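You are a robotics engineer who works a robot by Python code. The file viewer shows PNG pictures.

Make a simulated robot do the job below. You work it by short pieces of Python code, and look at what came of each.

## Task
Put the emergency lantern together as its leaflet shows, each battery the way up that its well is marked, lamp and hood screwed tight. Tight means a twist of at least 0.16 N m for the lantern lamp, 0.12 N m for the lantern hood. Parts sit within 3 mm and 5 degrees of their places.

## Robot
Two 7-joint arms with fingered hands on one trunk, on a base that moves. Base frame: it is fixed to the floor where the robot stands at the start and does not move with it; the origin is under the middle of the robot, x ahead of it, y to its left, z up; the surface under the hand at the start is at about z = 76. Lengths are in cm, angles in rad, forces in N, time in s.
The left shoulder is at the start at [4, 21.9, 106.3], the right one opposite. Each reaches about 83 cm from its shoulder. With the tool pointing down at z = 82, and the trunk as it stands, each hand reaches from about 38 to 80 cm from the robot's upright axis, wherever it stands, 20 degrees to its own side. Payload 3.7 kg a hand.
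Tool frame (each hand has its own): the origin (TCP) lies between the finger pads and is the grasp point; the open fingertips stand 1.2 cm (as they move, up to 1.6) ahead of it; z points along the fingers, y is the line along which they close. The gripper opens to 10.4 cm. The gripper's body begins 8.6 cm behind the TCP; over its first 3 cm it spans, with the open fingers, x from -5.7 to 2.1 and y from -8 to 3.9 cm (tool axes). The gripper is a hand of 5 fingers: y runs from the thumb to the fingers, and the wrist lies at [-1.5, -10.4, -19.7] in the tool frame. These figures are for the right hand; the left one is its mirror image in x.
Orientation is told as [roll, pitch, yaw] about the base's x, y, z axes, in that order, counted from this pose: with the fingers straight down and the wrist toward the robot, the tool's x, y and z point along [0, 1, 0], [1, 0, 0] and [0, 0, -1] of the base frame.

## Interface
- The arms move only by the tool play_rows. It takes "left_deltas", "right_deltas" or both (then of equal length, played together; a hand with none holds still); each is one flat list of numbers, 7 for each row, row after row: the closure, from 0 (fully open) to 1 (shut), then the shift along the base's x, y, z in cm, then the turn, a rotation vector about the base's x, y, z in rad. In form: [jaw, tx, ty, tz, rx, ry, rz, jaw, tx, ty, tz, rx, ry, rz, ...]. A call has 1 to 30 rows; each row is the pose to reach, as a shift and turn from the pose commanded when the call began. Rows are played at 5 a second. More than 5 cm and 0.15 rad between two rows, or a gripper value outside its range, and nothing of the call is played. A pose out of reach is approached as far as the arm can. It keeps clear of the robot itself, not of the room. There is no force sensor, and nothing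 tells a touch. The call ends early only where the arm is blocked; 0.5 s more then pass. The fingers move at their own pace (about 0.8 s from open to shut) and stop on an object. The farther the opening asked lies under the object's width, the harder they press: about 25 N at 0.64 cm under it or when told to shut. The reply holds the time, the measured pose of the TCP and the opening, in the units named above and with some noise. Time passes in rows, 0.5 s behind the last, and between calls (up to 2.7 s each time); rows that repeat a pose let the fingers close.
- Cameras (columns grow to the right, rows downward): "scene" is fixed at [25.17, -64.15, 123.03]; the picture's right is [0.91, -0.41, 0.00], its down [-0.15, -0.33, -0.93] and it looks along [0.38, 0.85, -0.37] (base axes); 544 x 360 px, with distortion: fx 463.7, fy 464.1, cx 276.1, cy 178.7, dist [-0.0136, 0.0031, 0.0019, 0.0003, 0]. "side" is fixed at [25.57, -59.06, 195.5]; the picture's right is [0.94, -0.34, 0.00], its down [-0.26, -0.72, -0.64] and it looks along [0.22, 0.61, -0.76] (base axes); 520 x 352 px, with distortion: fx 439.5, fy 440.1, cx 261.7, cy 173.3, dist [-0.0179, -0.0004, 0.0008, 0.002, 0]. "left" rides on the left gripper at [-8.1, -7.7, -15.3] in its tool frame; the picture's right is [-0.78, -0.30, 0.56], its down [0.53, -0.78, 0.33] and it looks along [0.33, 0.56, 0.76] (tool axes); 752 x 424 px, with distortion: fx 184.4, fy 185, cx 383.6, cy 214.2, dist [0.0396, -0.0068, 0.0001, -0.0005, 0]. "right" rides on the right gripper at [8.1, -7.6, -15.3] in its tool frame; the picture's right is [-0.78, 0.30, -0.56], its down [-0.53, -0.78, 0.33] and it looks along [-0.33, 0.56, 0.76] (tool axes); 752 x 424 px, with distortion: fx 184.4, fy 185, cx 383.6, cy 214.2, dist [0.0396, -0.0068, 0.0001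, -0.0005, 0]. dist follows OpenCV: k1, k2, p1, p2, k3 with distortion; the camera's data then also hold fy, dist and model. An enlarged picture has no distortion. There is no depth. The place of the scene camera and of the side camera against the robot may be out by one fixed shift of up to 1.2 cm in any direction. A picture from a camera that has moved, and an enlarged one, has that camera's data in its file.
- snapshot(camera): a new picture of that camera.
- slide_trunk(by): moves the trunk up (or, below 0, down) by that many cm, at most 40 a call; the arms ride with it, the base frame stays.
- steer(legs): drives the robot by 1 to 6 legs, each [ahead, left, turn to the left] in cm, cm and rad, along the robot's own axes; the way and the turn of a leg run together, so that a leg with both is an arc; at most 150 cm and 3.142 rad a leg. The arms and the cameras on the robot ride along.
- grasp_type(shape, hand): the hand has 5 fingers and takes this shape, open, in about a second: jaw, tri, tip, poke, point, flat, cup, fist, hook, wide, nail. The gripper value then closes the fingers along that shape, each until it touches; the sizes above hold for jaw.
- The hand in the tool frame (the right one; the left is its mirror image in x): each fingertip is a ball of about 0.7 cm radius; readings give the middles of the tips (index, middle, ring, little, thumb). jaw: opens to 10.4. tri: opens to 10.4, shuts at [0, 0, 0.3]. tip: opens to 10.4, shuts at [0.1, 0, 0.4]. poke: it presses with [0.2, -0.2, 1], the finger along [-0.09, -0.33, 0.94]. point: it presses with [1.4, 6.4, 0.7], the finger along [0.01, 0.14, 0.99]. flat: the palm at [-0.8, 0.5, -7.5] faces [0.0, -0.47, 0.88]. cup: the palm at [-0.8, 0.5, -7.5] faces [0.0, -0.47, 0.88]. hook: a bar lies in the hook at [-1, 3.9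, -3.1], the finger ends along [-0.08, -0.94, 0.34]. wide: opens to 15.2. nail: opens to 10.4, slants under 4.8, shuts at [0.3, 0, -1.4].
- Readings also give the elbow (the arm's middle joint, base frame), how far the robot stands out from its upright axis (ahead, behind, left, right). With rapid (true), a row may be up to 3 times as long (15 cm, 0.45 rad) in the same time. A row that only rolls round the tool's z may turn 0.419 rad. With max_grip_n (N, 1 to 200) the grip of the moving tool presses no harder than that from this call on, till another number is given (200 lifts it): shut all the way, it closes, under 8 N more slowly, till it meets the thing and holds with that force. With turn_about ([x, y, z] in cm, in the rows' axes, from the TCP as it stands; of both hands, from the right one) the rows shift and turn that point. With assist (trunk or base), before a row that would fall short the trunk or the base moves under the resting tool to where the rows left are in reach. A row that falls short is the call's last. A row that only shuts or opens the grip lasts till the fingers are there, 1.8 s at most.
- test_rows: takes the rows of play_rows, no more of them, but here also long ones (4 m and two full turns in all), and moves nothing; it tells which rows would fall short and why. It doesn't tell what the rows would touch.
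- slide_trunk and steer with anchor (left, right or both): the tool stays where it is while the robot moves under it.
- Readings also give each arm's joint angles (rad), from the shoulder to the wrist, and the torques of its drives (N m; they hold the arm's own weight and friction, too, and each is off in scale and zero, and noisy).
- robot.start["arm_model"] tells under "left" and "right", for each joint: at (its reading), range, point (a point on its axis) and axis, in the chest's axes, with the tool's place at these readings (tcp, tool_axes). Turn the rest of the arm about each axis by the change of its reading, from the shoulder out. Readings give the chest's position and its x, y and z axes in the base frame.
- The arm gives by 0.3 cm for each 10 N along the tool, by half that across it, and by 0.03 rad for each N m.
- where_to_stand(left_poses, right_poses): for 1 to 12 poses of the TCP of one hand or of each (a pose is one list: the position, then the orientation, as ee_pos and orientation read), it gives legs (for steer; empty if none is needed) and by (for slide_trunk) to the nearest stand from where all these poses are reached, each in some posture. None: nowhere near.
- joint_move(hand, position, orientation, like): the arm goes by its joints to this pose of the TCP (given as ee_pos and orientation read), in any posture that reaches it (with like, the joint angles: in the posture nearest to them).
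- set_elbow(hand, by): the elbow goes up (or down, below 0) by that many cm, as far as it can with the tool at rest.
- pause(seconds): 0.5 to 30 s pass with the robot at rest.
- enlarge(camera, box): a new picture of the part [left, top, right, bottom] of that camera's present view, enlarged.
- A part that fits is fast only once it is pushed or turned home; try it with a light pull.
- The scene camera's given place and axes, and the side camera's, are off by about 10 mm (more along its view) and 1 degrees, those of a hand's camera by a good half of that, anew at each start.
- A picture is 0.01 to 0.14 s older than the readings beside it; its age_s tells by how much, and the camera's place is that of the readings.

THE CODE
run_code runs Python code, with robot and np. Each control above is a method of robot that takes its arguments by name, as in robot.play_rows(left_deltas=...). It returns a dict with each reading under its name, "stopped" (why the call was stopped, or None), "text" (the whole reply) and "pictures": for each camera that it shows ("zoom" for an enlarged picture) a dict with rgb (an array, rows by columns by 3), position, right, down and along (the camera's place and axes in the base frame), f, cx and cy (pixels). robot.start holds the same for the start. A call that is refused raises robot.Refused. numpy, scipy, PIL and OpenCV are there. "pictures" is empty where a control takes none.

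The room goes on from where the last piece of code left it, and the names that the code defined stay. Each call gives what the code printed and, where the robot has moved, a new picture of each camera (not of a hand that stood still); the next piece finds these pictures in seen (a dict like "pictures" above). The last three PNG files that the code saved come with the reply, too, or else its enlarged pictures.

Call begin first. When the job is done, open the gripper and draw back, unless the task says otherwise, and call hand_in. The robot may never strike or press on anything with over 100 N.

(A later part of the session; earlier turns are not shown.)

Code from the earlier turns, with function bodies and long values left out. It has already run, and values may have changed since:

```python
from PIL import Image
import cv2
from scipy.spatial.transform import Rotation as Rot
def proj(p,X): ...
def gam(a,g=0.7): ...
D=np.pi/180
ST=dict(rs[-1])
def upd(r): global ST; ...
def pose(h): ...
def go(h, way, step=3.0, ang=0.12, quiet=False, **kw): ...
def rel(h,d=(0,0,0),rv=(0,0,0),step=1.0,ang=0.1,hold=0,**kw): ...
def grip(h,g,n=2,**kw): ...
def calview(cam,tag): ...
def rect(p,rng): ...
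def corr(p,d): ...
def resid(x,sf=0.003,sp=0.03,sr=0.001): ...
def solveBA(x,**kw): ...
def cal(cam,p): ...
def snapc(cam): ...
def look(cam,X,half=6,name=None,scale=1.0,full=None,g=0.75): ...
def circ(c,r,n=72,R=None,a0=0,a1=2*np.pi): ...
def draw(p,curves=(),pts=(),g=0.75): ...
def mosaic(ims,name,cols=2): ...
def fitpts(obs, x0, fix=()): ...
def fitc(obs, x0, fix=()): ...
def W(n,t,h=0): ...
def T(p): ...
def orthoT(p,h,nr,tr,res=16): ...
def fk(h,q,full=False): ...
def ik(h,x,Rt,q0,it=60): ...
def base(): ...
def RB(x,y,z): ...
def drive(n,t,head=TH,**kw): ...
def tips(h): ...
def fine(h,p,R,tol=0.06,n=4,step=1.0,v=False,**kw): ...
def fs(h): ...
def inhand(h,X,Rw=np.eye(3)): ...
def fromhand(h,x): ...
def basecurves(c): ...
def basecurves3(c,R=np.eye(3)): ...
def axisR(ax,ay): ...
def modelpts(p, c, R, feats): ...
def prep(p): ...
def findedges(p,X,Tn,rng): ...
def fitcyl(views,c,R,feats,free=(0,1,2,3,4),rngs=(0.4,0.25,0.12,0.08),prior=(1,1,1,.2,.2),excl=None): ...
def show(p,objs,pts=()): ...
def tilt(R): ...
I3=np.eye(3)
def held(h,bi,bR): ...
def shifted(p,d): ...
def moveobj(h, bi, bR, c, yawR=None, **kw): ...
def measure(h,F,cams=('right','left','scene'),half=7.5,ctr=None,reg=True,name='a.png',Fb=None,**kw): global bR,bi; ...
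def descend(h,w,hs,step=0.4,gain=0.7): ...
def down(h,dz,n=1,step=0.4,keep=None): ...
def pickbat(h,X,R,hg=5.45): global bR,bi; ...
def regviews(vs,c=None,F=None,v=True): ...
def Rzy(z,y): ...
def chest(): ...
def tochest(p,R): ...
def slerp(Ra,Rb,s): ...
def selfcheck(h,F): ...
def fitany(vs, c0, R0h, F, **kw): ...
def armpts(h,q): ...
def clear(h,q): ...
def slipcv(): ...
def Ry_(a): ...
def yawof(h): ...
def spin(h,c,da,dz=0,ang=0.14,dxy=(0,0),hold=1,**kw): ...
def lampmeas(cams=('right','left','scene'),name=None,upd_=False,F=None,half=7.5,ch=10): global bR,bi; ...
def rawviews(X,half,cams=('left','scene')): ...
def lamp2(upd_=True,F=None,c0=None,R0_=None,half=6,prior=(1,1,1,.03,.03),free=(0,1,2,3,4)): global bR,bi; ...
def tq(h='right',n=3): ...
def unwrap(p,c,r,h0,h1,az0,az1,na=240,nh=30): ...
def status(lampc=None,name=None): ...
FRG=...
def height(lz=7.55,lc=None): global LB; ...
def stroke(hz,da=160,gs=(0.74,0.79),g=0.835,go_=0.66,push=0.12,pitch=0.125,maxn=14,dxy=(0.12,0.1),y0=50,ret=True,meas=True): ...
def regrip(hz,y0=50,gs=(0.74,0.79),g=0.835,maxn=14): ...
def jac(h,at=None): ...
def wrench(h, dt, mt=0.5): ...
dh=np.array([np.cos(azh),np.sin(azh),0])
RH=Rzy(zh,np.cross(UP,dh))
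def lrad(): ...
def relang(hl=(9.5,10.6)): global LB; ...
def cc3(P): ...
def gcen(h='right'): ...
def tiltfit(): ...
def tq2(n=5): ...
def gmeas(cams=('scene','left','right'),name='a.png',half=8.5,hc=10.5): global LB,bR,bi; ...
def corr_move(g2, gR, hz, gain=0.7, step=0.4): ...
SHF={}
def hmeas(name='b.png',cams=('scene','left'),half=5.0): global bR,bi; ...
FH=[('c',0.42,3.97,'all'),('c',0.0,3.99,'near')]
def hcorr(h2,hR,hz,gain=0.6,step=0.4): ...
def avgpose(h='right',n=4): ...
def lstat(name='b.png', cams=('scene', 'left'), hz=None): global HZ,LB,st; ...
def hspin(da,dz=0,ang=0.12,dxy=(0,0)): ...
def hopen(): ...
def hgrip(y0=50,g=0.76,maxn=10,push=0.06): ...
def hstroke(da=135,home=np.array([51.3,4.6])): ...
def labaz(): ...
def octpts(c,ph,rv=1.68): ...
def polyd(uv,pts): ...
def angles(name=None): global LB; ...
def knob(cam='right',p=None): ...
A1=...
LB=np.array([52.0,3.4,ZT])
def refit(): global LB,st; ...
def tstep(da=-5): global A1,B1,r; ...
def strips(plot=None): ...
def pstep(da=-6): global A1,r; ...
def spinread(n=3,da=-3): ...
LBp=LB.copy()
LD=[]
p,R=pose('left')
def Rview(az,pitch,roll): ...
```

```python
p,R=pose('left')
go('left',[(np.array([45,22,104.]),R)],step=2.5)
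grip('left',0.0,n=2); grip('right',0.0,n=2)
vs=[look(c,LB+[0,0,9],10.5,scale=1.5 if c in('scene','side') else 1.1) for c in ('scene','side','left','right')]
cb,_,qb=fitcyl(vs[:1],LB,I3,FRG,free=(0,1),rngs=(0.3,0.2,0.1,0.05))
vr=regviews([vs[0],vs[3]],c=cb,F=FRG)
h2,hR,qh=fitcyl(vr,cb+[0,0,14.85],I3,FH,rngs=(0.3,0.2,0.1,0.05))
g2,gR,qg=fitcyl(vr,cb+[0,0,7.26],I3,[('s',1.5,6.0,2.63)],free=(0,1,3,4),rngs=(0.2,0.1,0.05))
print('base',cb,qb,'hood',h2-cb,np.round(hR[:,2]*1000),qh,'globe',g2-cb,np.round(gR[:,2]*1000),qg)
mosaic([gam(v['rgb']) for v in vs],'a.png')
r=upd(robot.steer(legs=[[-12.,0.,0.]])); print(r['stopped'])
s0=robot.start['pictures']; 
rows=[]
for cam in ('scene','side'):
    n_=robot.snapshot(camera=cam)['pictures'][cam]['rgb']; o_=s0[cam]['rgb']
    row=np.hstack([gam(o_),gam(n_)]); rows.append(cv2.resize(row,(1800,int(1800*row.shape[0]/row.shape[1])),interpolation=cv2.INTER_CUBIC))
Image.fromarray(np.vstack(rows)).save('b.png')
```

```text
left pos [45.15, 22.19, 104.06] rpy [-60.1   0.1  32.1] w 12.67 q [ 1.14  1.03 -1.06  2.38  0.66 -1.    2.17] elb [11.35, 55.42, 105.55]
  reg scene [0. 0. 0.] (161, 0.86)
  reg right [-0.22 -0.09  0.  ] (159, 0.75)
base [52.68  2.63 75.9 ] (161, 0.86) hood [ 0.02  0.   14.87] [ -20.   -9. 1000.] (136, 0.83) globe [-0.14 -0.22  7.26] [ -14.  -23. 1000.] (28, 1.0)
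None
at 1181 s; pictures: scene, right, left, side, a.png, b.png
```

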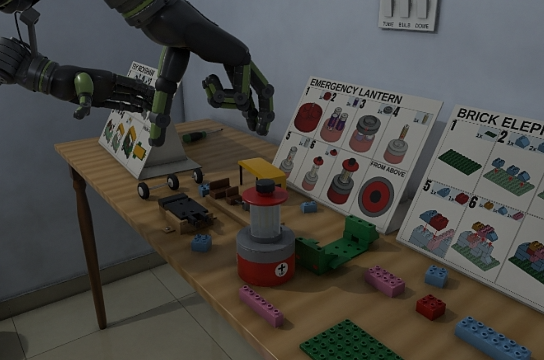

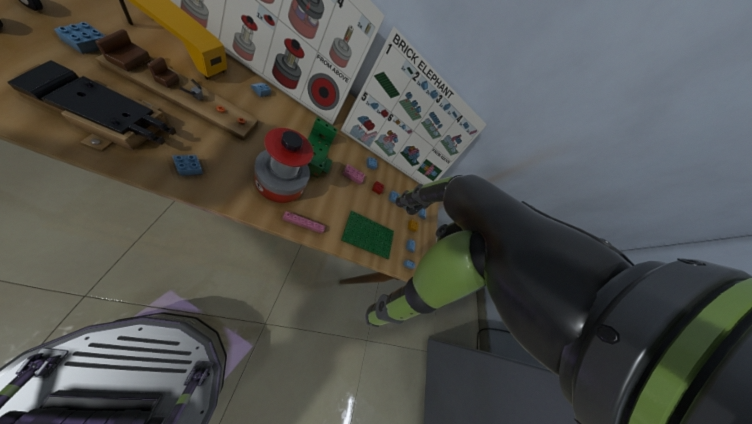

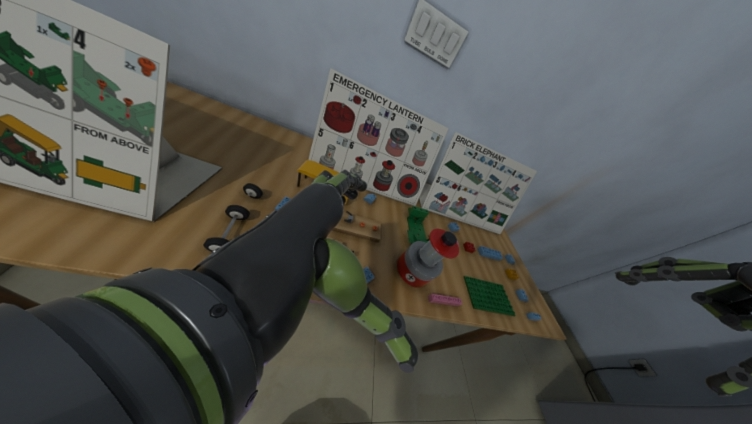

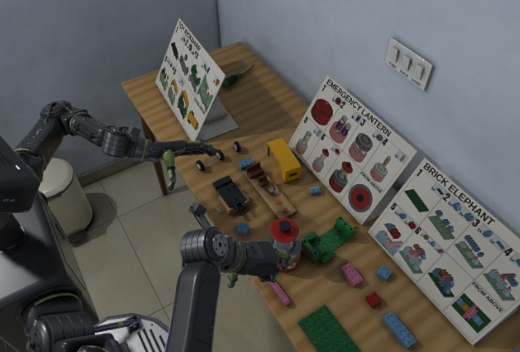

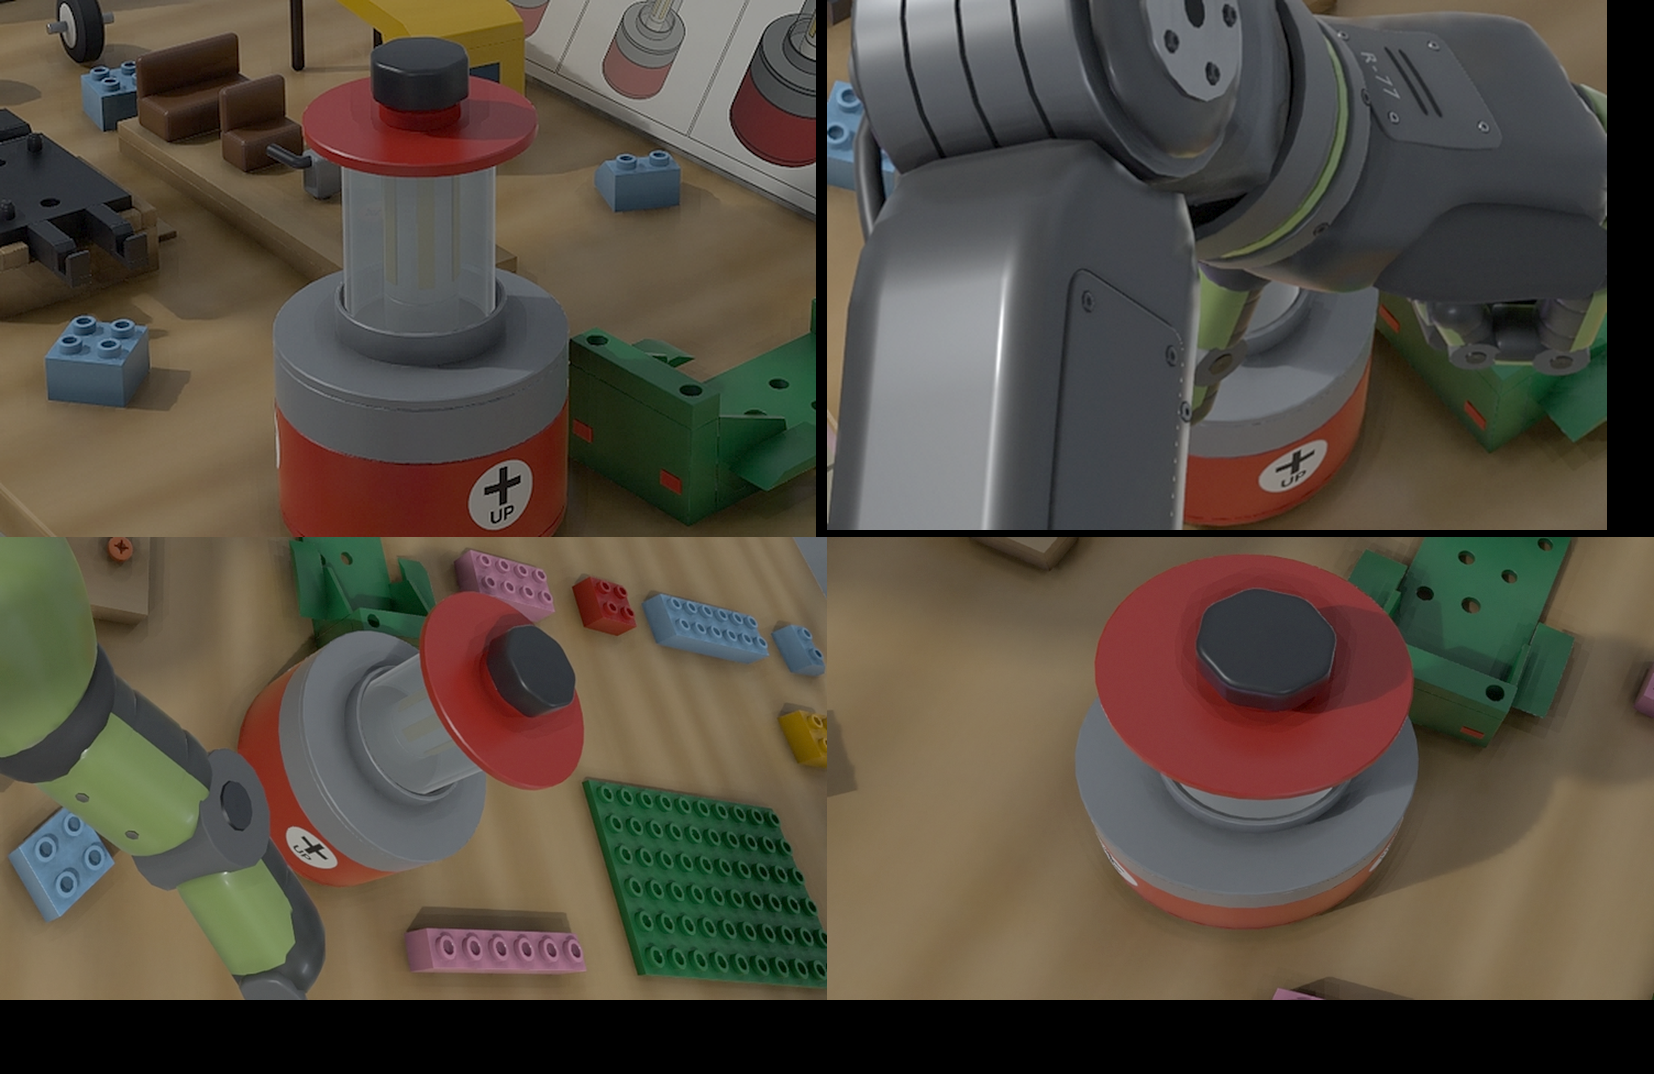

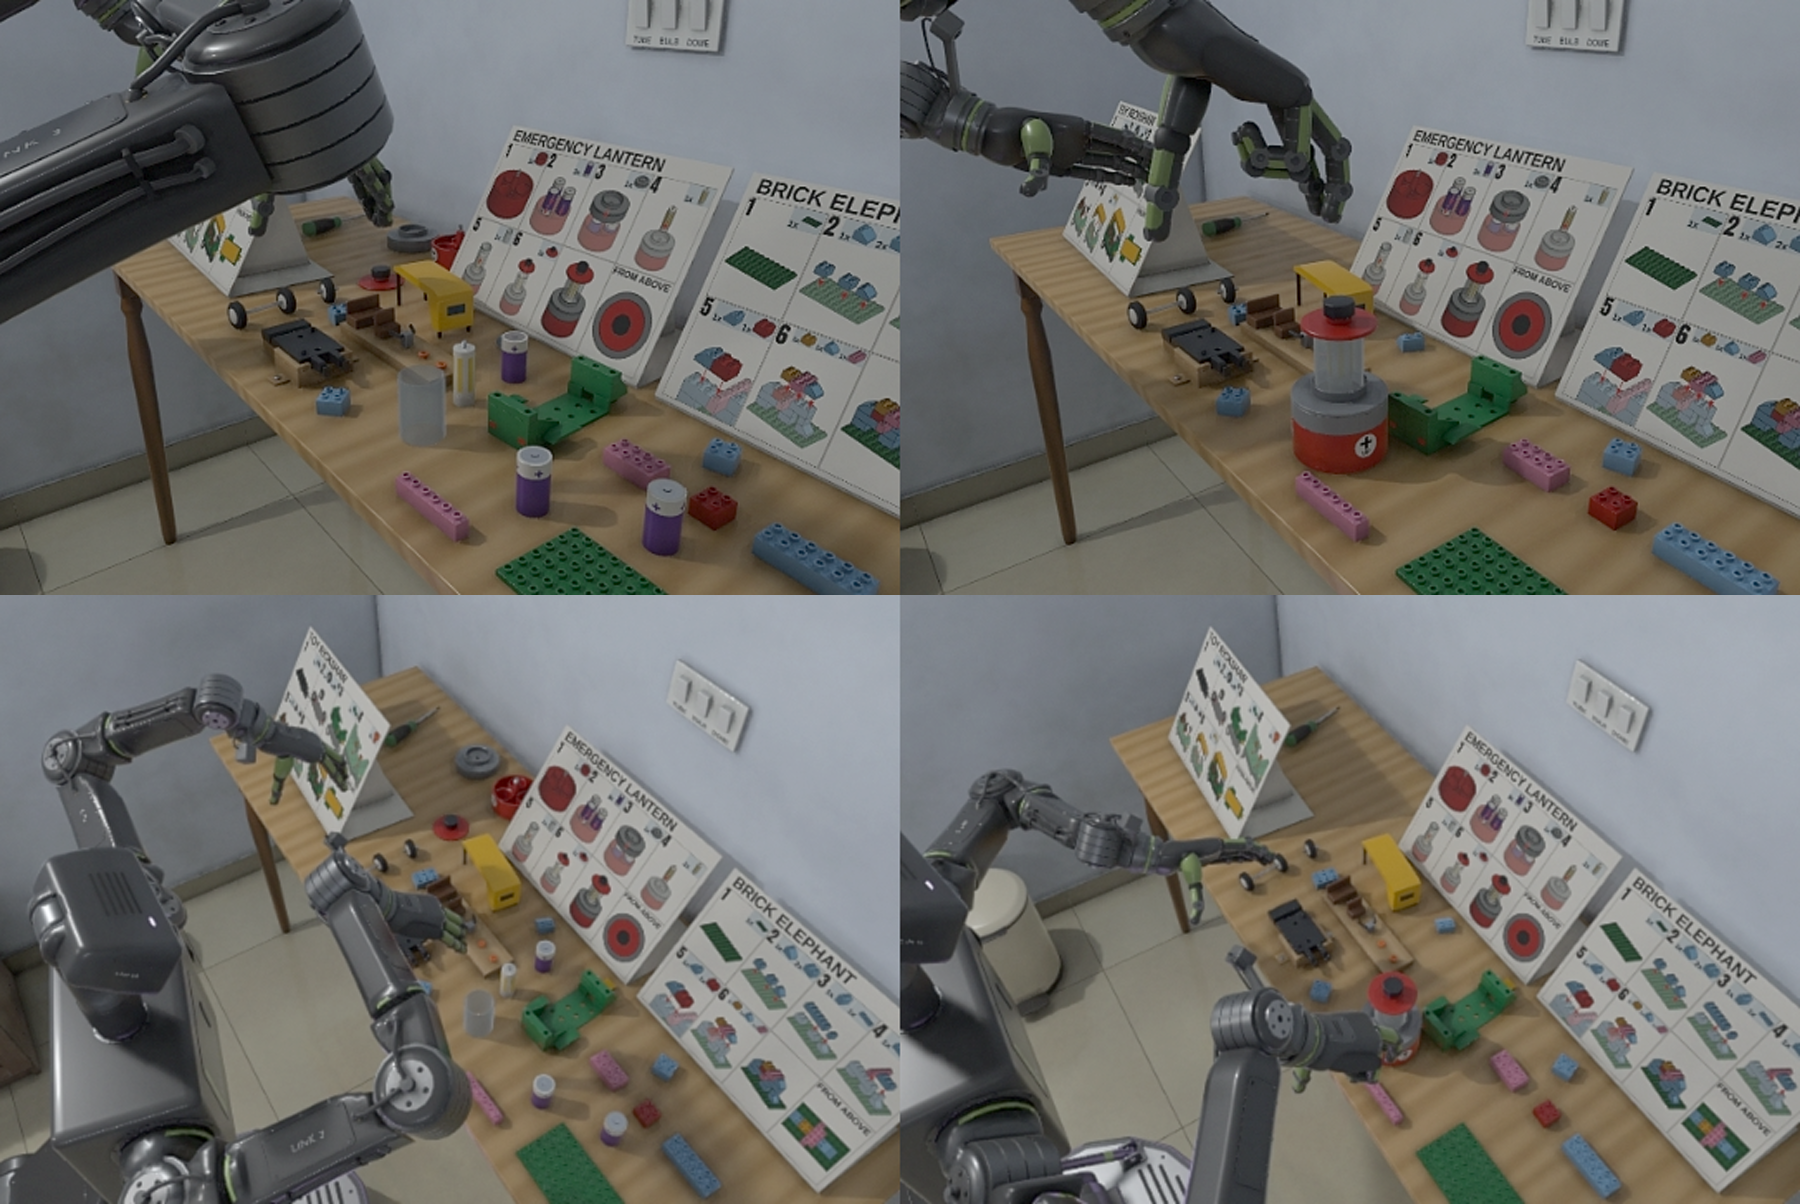

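```python
k0=knob('scene')[0]
upd(robot.pause(seconds=10))
refit()
v=shifted(look('scene',LB+[0,0,5],6.5,scale=1.5),SHF['scene'])
im,az=unwrap(v,LB,5.2,1.0,4.5,-140,-40,400)
m=((im[...,2]>0.55*im[...,0])&(im[...,1]>0.6*im[...,0])&(im[...,1]>25)); idx=np.where(m.sum(0)>1)[0]; lab=(az[idx[0]]+az[idx[-1]])/2
kr=knob('right'); kl=knob('left')
print('label',lab,'lamp rel',(strips()[0][0]-lab)%60,'hood rel right/left cam',(kr[0]-lab)%45,(kl[0]-lab)%45,kr[3],kl[3])
mosaic([kr[4],kl[4]],'b.png')
a=look('scene',LB+[0,0,9],12,name='a.png',scale=1.5)
print(pose('right')[0]-LB,pose('left')[0]-LB,ST['right_gripper_width'],ST['left_gripper_width'])
```

```text
LB [52.64  2.56 75.9 ] (156, 0.92)
label -80.72681704260653 lamp rel 34.80469701182311 hood rel right/left cam 41.86055169815471 29.101844323749475 3.2990109770622045 2.5047601667556285
[-14.54 -18.78  32.92] [-19.41  17.03  28.11] 9.61 15.1
at 1199 s; pictures: scene, side, b.png, a.png
```

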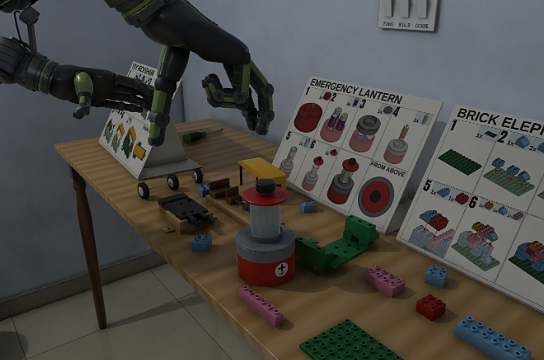

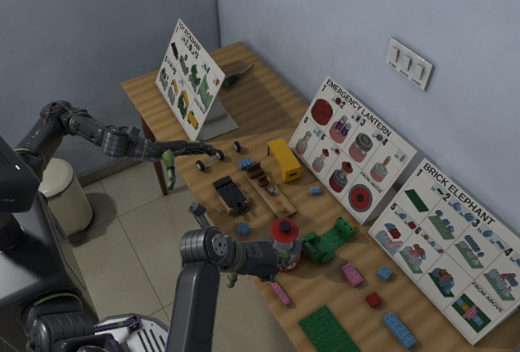

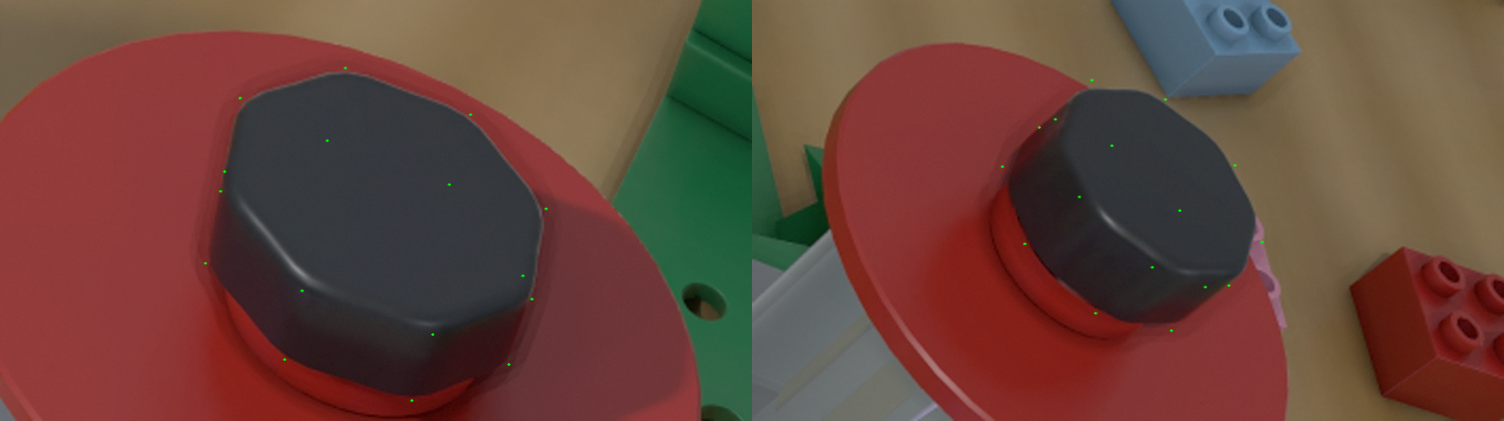

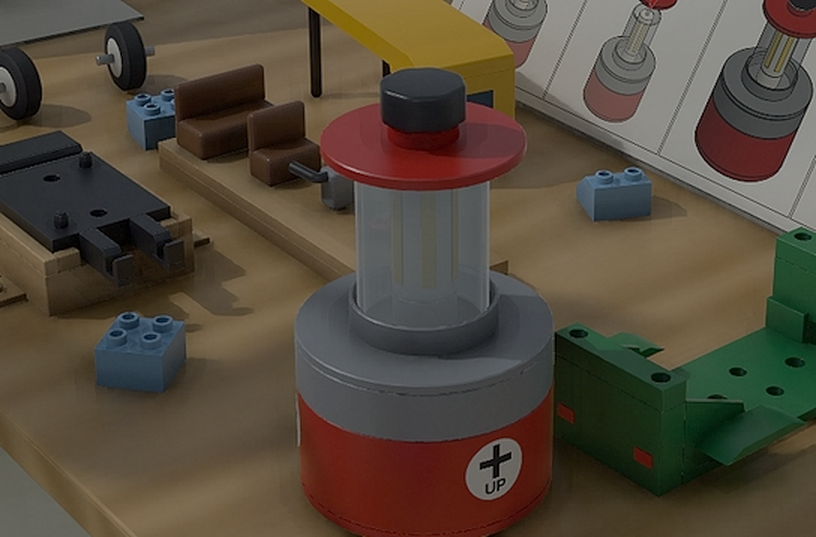

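```python
n_=look('scene',LB+[0,0,9],10.5,scale=1.5); o_=vs[0]
Bk=W(46.6,5.4,1.0); out=[]
for p in (o_,n_):
    u,v_=proj(p,[Bk])[0].astype(int); out.append(cv2.resize(gam(p['rgb'])[v_-80:v_+80,max(u-90,0):max(u-90,0)+180],None,fx=3.5,fy=3.5,interpolation=cv2.INTER_CUBIC))
p=cal('scene',s0['scene']); u,v_=proj(p,[Bk])[0].astype(int)
pn=snapc('scene')
o2=[cv2.resize(gam(q['rgb'])[v_-20:v_+20,u-22:u+23],(630,560),interpolation=cv2.INTER_CUBIC) for q in (p,pn)]
Image.fromarray(np.vstack([np.hstack(out),np.hstack(o2)])).save('a.png')
```

```text
at 1201 s; pictures: a.png
```

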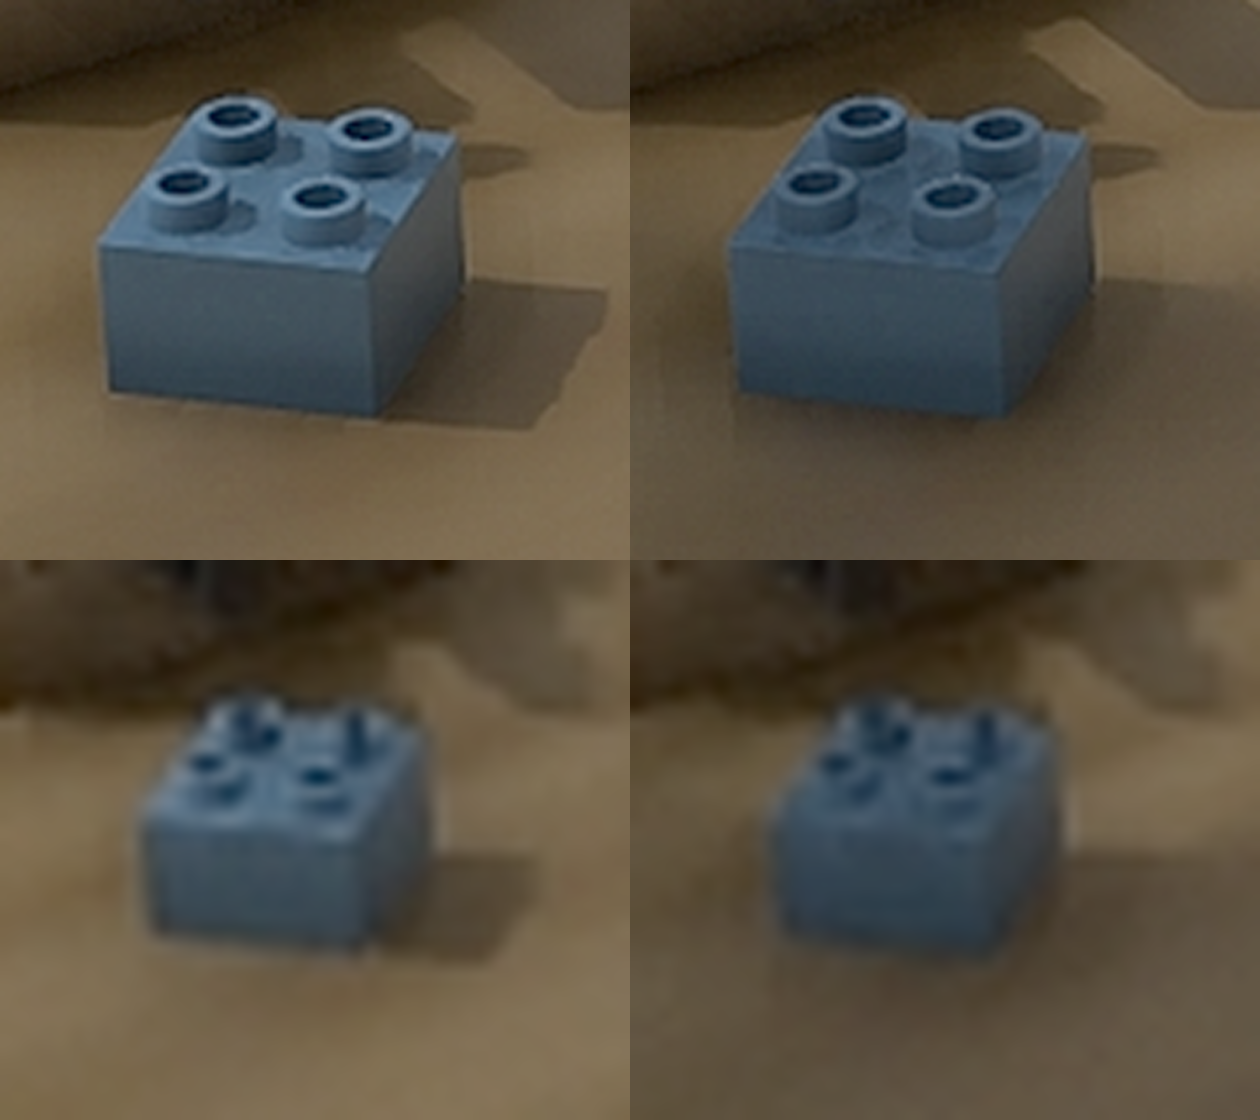

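Request:
hand_in()

```text
Handed in.
```

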